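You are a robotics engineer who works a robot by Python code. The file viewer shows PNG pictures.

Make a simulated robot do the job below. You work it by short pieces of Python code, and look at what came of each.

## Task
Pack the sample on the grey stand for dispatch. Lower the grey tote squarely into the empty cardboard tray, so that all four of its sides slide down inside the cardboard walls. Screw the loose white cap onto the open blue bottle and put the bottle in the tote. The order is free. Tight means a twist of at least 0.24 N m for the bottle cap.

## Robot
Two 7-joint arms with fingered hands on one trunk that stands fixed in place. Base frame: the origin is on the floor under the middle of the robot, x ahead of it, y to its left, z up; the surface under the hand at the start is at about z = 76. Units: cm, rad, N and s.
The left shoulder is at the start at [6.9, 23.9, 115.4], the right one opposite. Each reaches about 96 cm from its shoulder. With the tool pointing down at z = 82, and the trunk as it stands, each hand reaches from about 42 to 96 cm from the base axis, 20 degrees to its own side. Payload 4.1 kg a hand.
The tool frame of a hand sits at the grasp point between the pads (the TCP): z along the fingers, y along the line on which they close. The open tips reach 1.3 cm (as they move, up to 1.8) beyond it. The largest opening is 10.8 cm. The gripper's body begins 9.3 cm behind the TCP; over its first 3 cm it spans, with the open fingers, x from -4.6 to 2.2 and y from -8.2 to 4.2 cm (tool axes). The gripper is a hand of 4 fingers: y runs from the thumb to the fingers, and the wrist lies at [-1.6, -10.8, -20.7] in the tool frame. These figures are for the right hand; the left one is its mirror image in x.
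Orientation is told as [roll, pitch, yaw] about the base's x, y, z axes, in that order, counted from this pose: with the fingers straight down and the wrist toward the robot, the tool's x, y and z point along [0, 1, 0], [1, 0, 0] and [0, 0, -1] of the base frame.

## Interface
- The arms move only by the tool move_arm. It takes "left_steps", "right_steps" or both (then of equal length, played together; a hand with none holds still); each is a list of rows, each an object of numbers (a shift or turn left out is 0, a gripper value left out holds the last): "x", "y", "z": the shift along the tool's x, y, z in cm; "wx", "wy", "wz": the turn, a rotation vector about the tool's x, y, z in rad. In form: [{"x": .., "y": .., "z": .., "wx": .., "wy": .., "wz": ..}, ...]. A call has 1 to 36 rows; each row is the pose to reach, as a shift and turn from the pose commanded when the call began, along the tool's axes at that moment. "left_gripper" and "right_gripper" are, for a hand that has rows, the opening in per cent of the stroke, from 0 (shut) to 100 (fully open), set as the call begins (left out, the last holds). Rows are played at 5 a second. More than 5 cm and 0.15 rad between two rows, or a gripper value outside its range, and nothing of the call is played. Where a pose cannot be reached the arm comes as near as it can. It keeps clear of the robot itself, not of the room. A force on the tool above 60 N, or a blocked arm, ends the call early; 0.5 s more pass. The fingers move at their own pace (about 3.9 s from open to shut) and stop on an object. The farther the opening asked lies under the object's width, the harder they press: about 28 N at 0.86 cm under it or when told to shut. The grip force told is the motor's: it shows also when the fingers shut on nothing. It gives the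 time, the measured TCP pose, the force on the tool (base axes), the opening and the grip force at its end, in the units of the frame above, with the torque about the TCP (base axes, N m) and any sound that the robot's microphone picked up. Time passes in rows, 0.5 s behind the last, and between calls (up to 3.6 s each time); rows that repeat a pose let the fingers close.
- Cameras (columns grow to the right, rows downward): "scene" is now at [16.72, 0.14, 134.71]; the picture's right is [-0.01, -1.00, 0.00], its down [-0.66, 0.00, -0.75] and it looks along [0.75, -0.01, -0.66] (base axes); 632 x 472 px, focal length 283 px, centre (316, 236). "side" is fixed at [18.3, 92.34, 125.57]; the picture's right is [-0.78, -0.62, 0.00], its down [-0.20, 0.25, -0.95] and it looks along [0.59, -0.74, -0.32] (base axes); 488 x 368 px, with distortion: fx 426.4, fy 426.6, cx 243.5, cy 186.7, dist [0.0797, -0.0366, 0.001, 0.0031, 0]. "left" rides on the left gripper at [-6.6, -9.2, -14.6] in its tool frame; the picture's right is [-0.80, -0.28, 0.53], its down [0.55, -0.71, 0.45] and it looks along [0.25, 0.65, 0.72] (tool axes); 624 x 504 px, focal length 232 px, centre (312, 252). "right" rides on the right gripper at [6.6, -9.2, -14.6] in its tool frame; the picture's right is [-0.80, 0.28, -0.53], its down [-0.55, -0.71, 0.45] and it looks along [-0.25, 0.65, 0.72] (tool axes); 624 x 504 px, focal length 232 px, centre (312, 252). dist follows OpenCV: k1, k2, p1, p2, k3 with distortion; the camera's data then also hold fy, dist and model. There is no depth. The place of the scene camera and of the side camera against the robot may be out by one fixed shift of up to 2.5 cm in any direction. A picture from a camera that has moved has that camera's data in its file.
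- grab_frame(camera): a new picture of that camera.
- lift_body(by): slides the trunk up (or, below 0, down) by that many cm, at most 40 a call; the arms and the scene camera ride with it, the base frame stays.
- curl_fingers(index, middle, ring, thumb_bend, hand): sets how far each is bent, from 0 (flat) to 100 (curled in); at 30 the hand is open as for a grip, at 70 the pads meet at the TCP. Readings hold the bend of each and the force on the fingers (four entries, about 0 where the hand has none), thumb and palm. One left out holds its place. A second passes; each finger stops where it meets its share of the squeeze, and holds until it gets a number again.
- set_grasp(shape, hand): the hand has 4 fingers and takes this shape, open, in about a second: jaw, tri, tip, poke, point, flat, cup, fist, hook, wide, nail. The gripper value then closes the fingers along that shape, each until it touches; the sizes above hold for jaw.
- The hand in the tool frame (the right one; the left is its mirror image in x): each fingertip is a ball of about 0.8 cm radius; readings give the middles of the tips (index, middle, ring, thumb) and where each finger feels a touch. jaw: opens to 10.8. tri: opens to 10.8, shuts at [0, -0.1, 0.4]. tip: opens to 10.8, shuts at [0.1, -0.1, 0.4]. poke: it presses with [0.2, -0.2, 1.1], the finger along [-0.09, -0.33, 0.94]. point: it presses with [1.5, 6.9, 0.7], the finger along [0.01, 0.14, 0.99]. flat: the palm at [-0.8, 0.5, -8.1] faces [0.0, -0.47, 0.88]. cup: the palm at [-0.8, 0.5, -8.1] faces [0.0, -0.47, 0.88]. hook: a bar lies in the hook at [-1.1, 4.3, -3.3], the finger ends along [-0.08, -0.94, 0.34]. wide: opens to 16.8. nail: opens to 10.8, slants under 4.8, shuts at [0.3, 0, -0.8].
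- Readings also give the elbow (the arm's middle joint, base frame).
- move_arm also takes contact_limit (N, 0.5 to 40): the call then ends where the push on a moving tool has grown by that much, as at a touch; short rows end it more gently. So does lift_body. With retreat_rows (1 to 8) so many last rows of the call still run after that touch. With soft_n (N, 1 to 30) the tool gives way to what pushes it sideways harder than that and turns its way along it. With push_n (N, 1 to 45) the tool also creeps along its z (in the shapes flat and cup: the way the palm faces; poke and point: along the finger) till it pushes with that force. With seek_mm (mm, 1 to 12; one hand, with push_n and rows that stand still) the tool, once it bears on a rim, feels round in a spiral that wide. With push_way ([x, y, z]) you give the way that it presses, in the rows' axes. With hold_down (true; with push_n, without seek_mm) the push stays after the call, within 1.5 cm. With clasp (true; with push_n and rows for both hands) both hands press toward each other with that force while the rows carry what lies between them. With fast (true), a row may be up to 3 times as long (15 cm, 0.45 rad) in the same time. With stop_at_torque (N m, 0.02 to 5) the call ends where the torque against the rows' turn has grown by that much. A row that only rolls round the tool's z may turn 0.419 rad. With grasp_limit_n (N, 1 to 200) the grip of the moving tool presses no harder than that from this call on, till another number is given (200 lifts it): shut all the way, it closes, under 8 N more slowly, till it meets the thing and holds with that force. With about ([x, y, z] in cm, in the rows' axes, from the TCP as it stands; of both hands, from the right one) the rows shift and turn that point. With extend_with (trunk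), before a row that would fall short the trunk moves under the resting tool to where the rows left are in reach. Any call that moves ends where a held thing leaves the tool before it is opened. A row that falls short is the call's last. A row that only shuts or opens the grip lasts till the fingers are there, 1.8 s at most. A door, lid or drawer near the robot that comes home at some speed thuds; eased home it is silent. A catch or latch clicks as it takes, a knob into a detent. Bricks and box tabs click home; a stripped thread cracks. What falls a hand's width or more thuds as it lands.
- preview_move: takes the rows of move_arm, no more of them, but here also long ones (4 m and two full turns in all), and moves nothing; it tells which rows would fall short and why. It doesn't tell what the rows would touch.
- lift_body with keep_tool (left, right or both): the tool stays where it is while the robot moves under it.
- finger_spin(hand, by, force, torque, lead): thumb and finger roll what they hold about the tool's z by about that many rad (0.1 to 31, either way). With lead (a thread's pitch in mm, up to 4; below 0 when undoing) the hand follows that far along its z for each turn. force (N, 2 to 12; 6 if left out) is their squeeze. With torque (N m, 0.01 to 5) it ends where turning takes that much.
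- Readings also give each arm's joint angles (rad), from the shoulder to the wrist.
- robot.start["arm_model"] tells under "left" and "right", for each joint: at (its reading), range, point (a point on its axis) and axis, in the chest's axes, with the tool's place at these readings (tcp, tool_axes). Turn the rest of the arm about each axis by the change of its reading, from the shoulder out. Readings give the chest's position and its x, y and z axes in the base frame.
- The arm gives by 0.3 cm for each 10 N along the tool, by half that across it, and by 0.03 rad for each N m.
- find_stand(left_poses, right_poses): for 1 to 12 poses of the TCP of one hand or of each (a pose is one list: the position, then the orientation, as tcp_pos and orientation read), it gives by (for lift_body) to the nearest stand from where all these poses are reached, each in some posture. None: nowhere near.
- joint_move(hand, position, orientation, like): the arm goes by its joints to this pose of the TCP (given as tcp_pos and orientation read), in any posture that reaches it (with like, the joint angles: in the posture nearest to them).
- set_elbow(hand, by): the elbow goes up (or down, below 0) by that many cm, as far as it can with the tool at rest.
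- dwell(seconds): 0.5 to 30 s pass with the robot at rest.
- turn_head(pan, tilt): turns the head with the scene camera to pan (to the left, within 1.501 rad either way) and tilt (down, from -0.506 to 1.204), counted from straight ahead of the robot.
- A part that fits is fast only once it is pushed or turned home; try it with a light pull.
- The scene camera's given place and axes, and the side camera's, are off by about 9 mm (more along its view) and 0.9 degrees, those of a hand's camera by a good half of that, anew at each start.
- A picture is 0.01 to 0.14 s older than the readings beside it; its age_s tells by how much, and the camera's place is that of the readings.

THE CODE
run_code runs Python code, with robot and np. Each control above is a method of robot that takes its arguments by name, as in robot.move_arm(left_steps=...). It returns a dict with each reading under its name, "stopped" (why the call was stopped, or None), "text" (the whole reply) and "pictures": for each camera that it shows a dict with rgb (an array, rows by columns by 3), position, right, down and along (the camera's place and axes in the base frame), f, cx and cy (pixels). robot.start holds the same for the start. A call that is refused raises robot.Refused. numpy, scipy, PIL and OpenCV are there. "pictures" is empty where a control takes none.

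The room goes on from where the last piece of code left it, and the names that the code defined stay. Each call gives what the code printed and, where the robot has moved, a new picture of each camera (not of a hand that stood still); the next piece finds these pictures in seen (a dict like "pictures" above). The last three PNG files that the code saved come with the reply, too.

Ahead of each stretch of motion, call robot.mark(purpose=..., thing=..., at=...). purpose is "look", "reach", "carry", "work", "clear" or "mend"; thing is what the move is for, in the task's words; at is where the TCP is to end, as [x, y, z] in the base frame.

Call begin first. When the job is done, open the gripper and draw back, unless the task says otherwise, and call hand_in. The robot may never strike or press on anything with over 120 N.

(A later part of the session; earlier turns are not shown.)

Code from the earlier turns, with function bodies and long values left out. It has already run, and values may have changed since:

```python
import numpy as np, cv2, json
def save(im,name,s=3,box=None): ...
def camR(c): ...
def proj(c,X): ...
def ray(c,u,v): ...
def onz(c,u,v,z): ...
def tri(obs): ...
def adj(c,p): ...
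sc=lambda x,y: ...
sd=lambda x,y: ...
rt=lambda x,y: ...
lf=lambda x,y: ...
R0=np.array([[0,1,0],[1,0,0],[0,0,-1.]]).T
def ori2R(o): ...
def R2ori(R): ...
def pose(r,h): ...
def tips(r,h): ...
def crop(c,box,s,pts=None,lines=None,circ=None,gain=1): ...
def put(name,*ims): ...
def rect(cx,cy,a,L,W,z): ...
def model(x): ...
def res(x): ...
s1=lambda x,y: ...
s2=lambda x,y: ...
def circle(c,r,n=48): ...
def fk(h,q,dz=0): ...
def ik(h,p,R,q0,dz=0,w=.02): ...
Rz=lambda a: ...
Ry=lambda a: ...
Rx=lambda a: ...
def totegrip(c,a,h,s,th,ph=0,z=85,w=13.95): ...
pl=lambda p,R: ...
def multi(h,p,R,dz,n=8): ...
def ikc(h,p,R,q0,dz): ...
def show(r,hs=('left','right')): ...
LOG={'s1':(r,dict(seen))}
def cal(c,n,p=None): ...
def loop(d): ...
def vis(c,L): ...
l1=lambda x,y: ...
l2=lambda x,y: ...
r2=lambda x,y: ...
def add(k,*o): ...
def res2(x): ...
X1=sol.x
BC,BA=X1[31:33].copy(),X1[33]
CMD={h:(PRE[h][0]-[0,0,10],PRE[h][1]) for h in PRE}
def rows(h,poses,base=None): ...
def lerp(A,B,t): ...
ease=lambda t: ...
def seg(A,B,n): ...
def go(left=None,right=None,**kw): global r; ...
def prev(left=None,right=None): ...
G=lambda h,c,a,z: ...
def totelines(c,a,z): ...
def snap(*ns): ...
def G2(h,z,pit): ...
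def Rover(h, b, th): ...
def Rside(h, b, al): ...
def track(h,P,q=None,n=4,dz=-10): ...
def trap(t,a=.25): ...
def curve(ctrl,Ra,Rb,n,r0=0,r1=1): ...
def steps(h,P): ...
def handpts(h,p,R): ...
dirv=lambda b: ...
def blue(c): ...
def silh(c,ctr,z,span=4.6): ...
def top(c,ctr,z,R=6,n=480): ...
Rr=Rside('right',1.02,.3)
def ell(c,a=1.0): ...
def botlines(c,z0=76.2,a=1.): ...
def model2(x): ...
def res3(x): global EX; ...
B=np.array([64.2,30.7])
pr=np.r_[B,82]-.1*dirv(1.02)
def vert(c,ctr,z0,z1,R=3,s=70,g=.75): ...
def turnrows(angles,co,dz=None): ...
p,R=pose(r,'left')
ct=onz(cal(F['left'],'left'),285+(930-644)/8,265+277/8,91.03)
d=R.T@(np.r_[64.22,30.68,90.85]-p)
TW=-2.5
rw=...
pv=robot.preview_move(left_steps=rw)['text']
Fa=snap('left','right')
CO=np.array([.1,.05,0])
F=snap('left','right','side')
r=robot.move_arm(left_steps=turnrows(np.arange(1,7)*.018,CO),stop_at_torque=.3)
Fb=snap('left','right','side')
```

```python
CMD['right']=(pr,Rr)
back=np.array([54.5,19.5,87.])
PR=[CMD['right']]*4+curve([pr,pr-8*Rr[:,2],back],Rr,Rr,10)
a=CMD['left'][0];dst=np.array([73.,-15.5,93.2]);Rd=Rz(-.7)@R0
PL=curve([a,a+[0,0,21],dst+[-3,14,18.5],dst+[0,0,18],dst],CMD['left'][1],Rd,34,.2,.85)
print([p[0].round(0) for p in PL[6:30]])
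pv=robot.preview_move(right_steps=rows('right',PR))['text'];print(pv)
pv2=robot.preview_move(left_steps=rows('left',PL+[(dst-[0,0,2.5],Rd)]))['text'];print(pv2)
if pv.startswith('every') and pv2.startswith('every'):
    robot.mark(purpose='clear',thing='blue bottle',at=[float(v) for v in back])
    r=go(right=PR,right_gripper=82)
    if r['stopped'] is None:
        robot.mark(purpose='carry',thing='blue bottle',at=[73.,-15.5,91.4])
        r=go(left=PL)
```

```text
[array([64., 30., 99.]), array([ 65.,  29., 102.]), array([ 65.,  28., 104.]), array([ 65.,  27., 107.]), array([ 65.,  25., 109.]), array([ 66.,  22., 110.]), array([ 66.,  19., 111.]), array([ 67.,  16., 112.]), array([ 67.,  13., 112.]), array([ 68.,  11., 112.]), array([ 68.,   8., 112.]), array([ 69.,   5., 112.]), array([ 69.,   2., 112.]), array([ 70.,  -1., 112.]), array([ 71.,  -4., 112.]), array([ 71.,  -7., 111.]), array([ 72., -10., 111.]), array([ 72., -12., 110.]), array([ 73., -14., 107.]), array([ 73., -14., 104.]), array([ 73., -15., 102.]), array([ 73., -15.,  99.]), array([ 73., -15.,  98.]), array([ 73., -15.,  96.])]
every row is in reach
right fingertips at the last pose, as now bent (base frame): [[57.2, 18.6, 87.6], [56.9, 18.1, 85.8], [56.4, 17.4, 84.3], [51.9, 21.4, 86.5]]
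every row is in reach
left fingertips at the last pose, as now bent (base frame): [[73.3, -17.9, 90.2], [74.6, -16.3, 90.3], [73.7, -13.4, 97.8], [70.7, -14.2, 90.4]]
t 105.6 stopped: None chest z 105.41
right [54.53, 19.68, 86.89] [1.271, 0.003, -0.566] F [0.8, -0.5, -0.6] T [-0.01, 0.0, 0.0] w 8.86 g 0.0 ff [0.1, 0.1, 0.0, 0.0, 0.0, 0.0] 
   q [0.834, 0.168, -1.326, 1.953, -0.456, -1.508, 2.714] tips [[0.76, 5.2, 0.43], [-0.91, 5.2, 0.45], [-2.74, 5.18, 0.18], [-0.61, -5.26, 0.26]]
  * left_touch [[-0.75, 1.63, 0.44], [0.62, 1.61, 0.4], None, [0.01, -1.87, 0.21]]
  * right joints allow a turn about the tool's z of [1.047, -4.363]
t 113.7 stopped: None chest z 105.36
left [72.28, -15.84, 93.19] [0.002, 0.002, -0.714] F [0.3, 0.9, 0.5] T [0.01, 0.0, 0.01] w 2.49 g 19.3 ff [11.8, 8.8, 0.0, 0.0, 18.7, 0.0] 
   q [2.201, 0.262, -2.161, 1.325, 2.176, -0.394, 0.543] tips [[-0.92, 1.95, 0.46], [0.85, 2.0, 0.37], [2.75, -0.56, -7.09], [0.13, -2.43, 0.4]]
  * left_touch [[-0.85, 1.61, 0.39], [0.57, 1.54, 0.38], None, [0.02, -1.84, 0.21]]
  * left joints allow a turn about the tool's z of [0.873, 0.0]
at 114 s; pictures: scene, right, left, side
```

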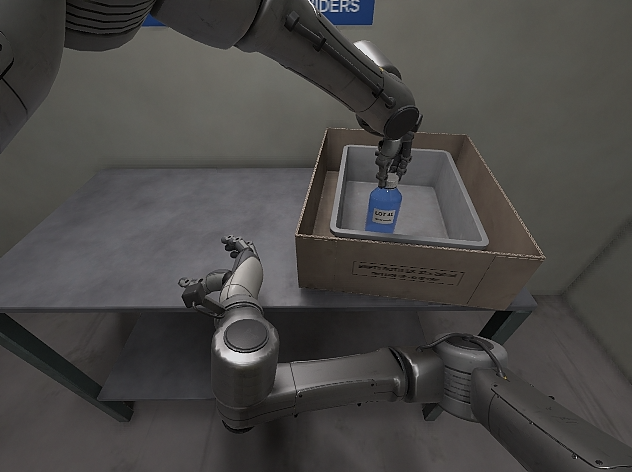

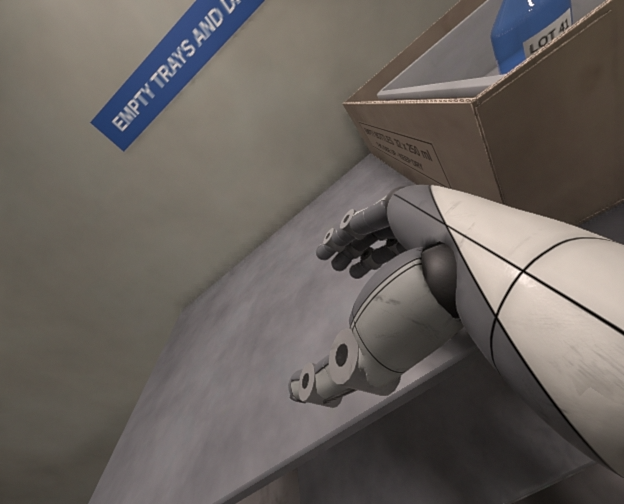

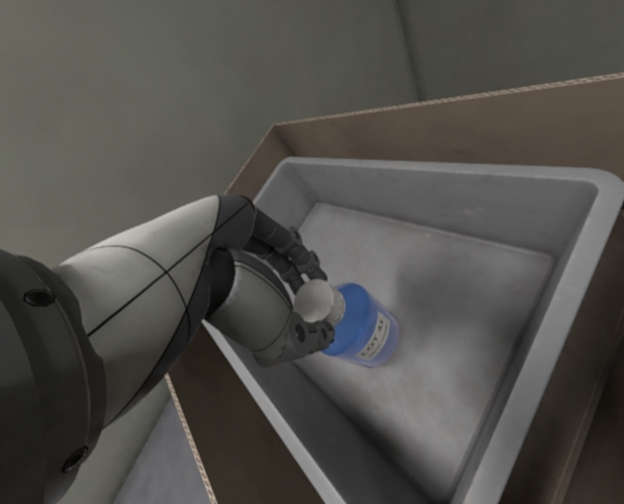

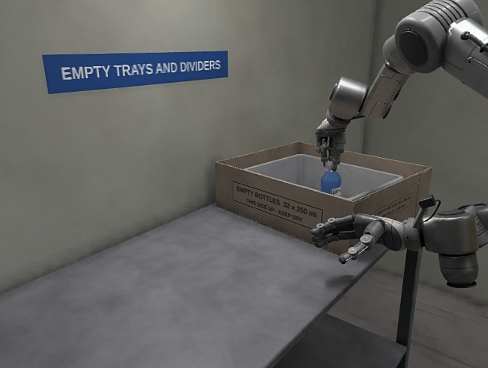

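```python
CMD['left']=pose(r,'left');a,Ra=CMD['left']
r=go(left=[(np.r_[a[:2],z],Ra) for z in(92.8,92.4,92.05,91.8,91.6,91.45,91.3,91.15,91.0,90.85)],contact_limit=2.5)
F=snap('left','right','side','scene')
put('a.png',*[vert(cal(F[n],n),CMD['left'][0][:2],75,95,5,40) for n in('left','scene','side')])
```

```text
t 116.0 stopped: stopped in row 9 (left hand): the force on the tool changed by as much as was asked; the commanded pose now lies on the row's line, as far along as the tool got chest z 105.36
left [72.34, -15.69, 91.48] [0.0, 0.002, -0.714] F [0.7, 0.1, 0.1] T [-0.01, 0.03, 0.02] w 2.55 g 22.4 ff [14.2, 10.0, 0.1, 0.0, 21.8, 0.0] 
   q [2.19, 0.246, -2.189, 1.337, 2.157, -0.356, 0.571] tips [[-0.89, 2.08, 0.39], [1.02, 1.97, 0.37], [2.75, -0.56, -7.09], [0.13, -2.43, 0.4]]
  * left_touch [[-0.76, 1.61, 0.35], [0.66, 1.6, 0.46], None, [0.02, -1.84, 0.29]]
  * left joints allow a turn about the tool's z of [0.873, 0.0]
  * stopped in row 9 (left hand) the force on the tool changed by as much as was asked; the commanded pose now lies on the row's line, as far along as the tool got
right dir [-0.09 -1.    0.  ]
right dir [-0.28 -0.96  0.  ]
right dir [-0.9  -0.44  0.  ]
at 116 s; pictures: scene, left, side, a.png
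```

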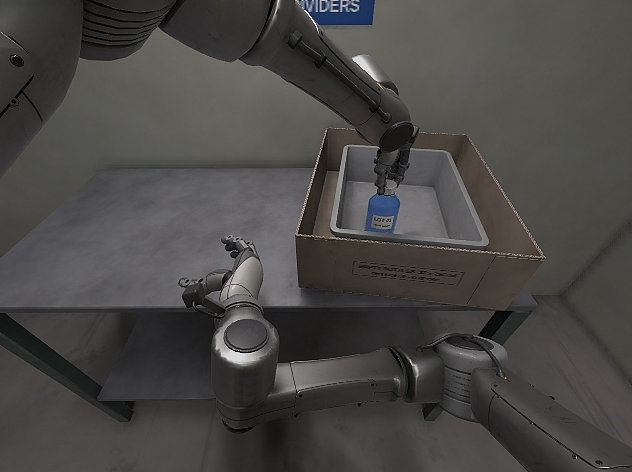

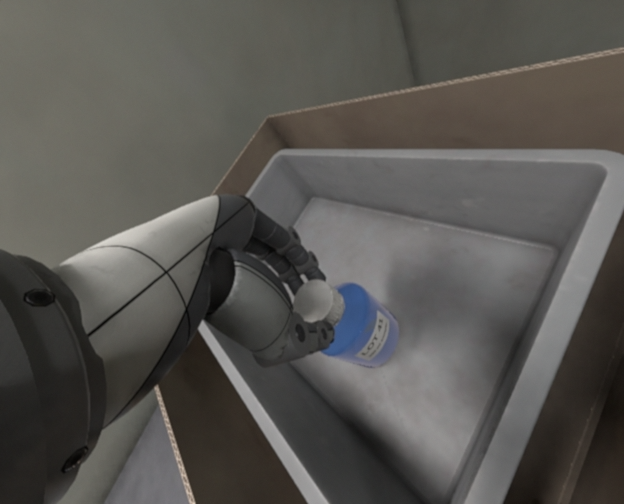

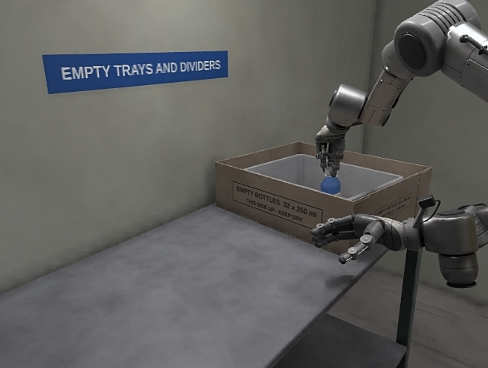

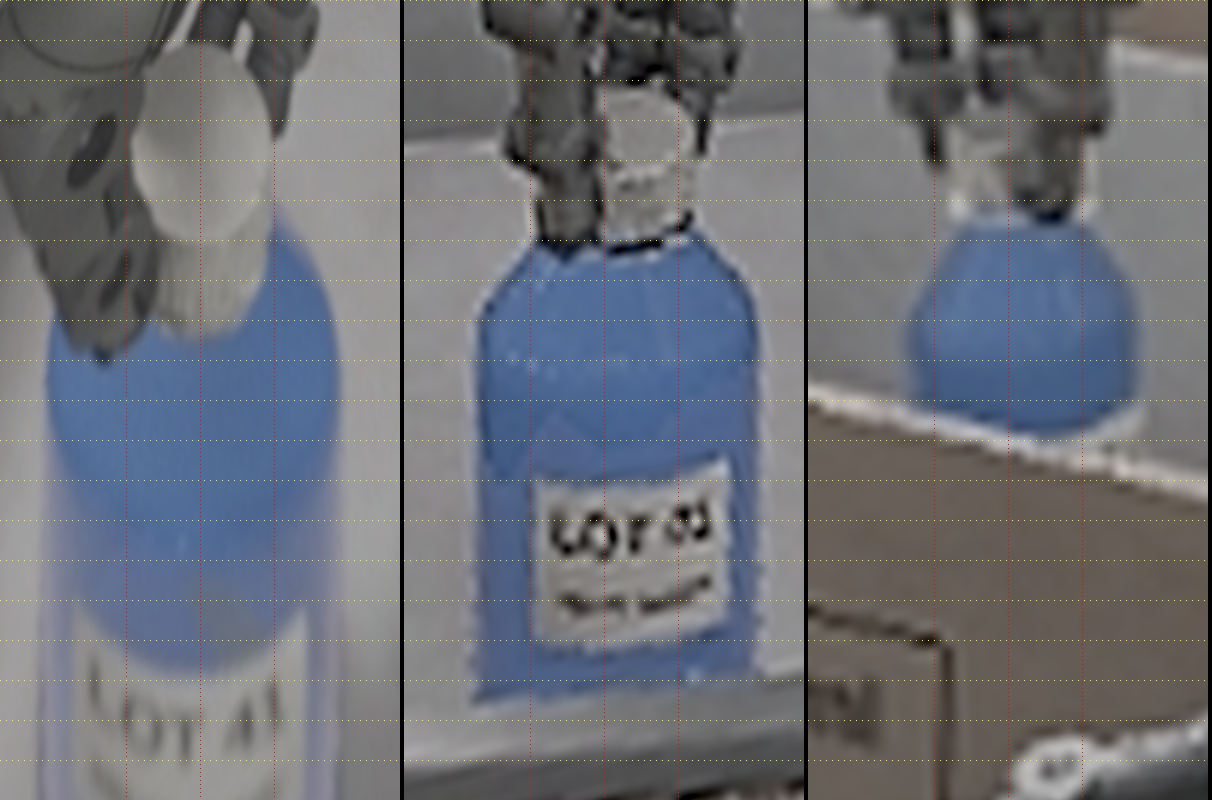

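```python
a,Ra=CMD['left'];end=np.array([64.,6.,108.])
PL=[CMD['left']]*4+curve([a,a+[0,0,15],end],Ra,Rz(-.35)@R0,14,.25,1)
pv=robot.preview_move(left_steps=rows('left',PL))['text'];print(pv)
if pv.startswith('every'):
    robot.mark(purpose='clear',thing='blue bottle',at=[float(v) for v in end])
    r=go(left=PL,left_gripper=80)
    F=snap('left','right','side','scene')
    put('a.png',crop(cal(F['scene'],'scene'),(280,110,560,320),4,lines=totelines(BC,BA,88.1)+loop(rect(*X1[31:37]))));put('b.png',crop(F['side'],(205,130,445,270),5))
```

```text
every row is in reach
left fingertips at the last pose, as now bent (base frame): [[65.6, 4.4, 107.5], [66.2, 6.2, 107.5], [64.4, 8.7, 115.0], [61.7, 6.9, 107.6]]
t 122.4 stopped: None chest z 105.33
left [64.01, 5.87, 107.81] [-0.005, -0.005, -0.35] F [-0.2, 0.2, -0.2] T [-0.03, 0.04, 0.02] w 8.89 g 0.0 ff [0.1, 0.0, 0.0, 0.1, 0.0, 0.1] 
   q [2.581, 0.815, -2.325, 1.951, 1.89, -0.504, 1.025] tips [[-0.84, 5.07, 0.43], [0.92, 5.03, 0.37], [2.65, -0.75, -5.97], [0.59, -5.15, 0.27]]
  * left joints allow a turn about the tool's z of [2.269, -1.571]
at 122 s; pictures: scene, left, side, a.png, b.png
```

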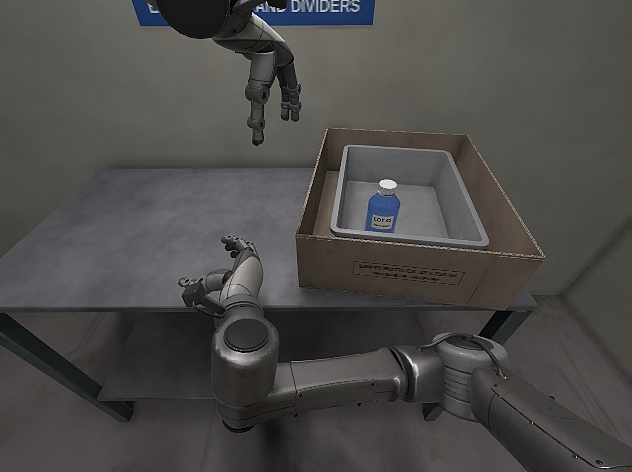

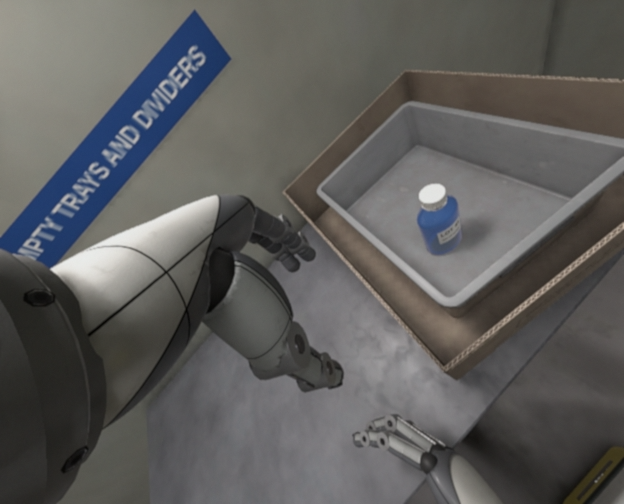

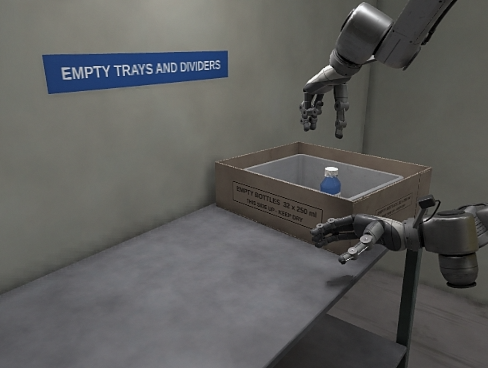

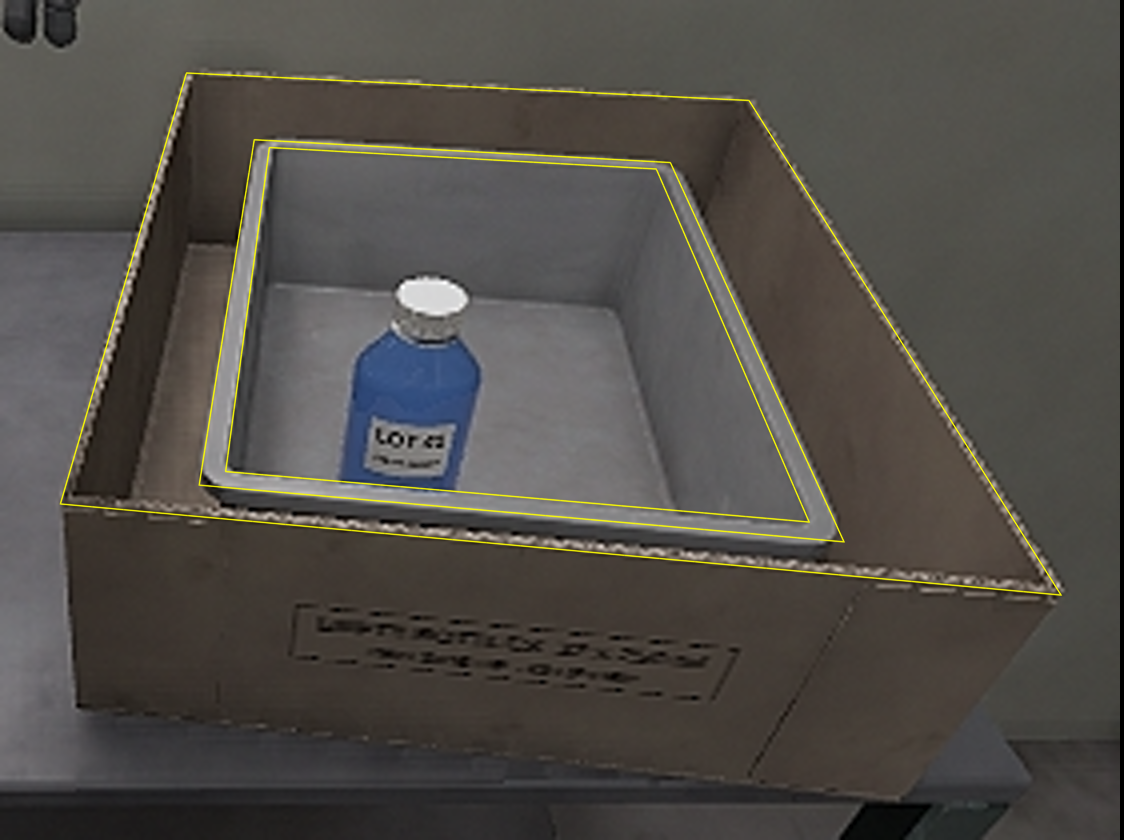

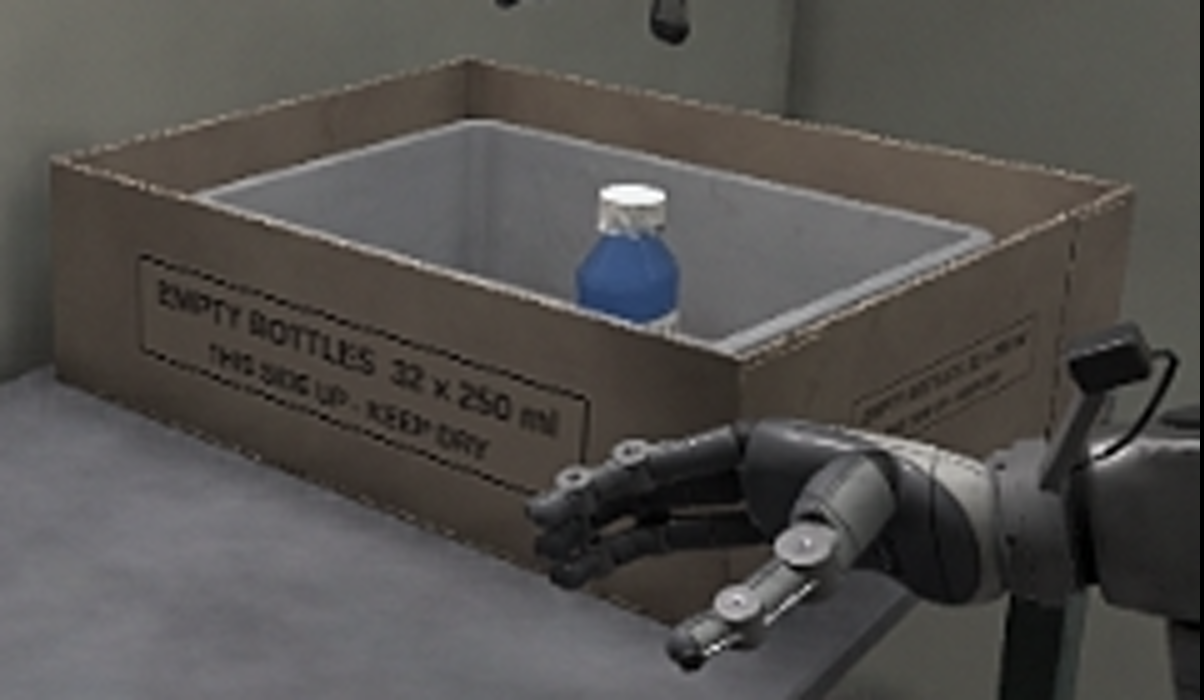

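Request:
hand_in()

```text
Handed in.
```

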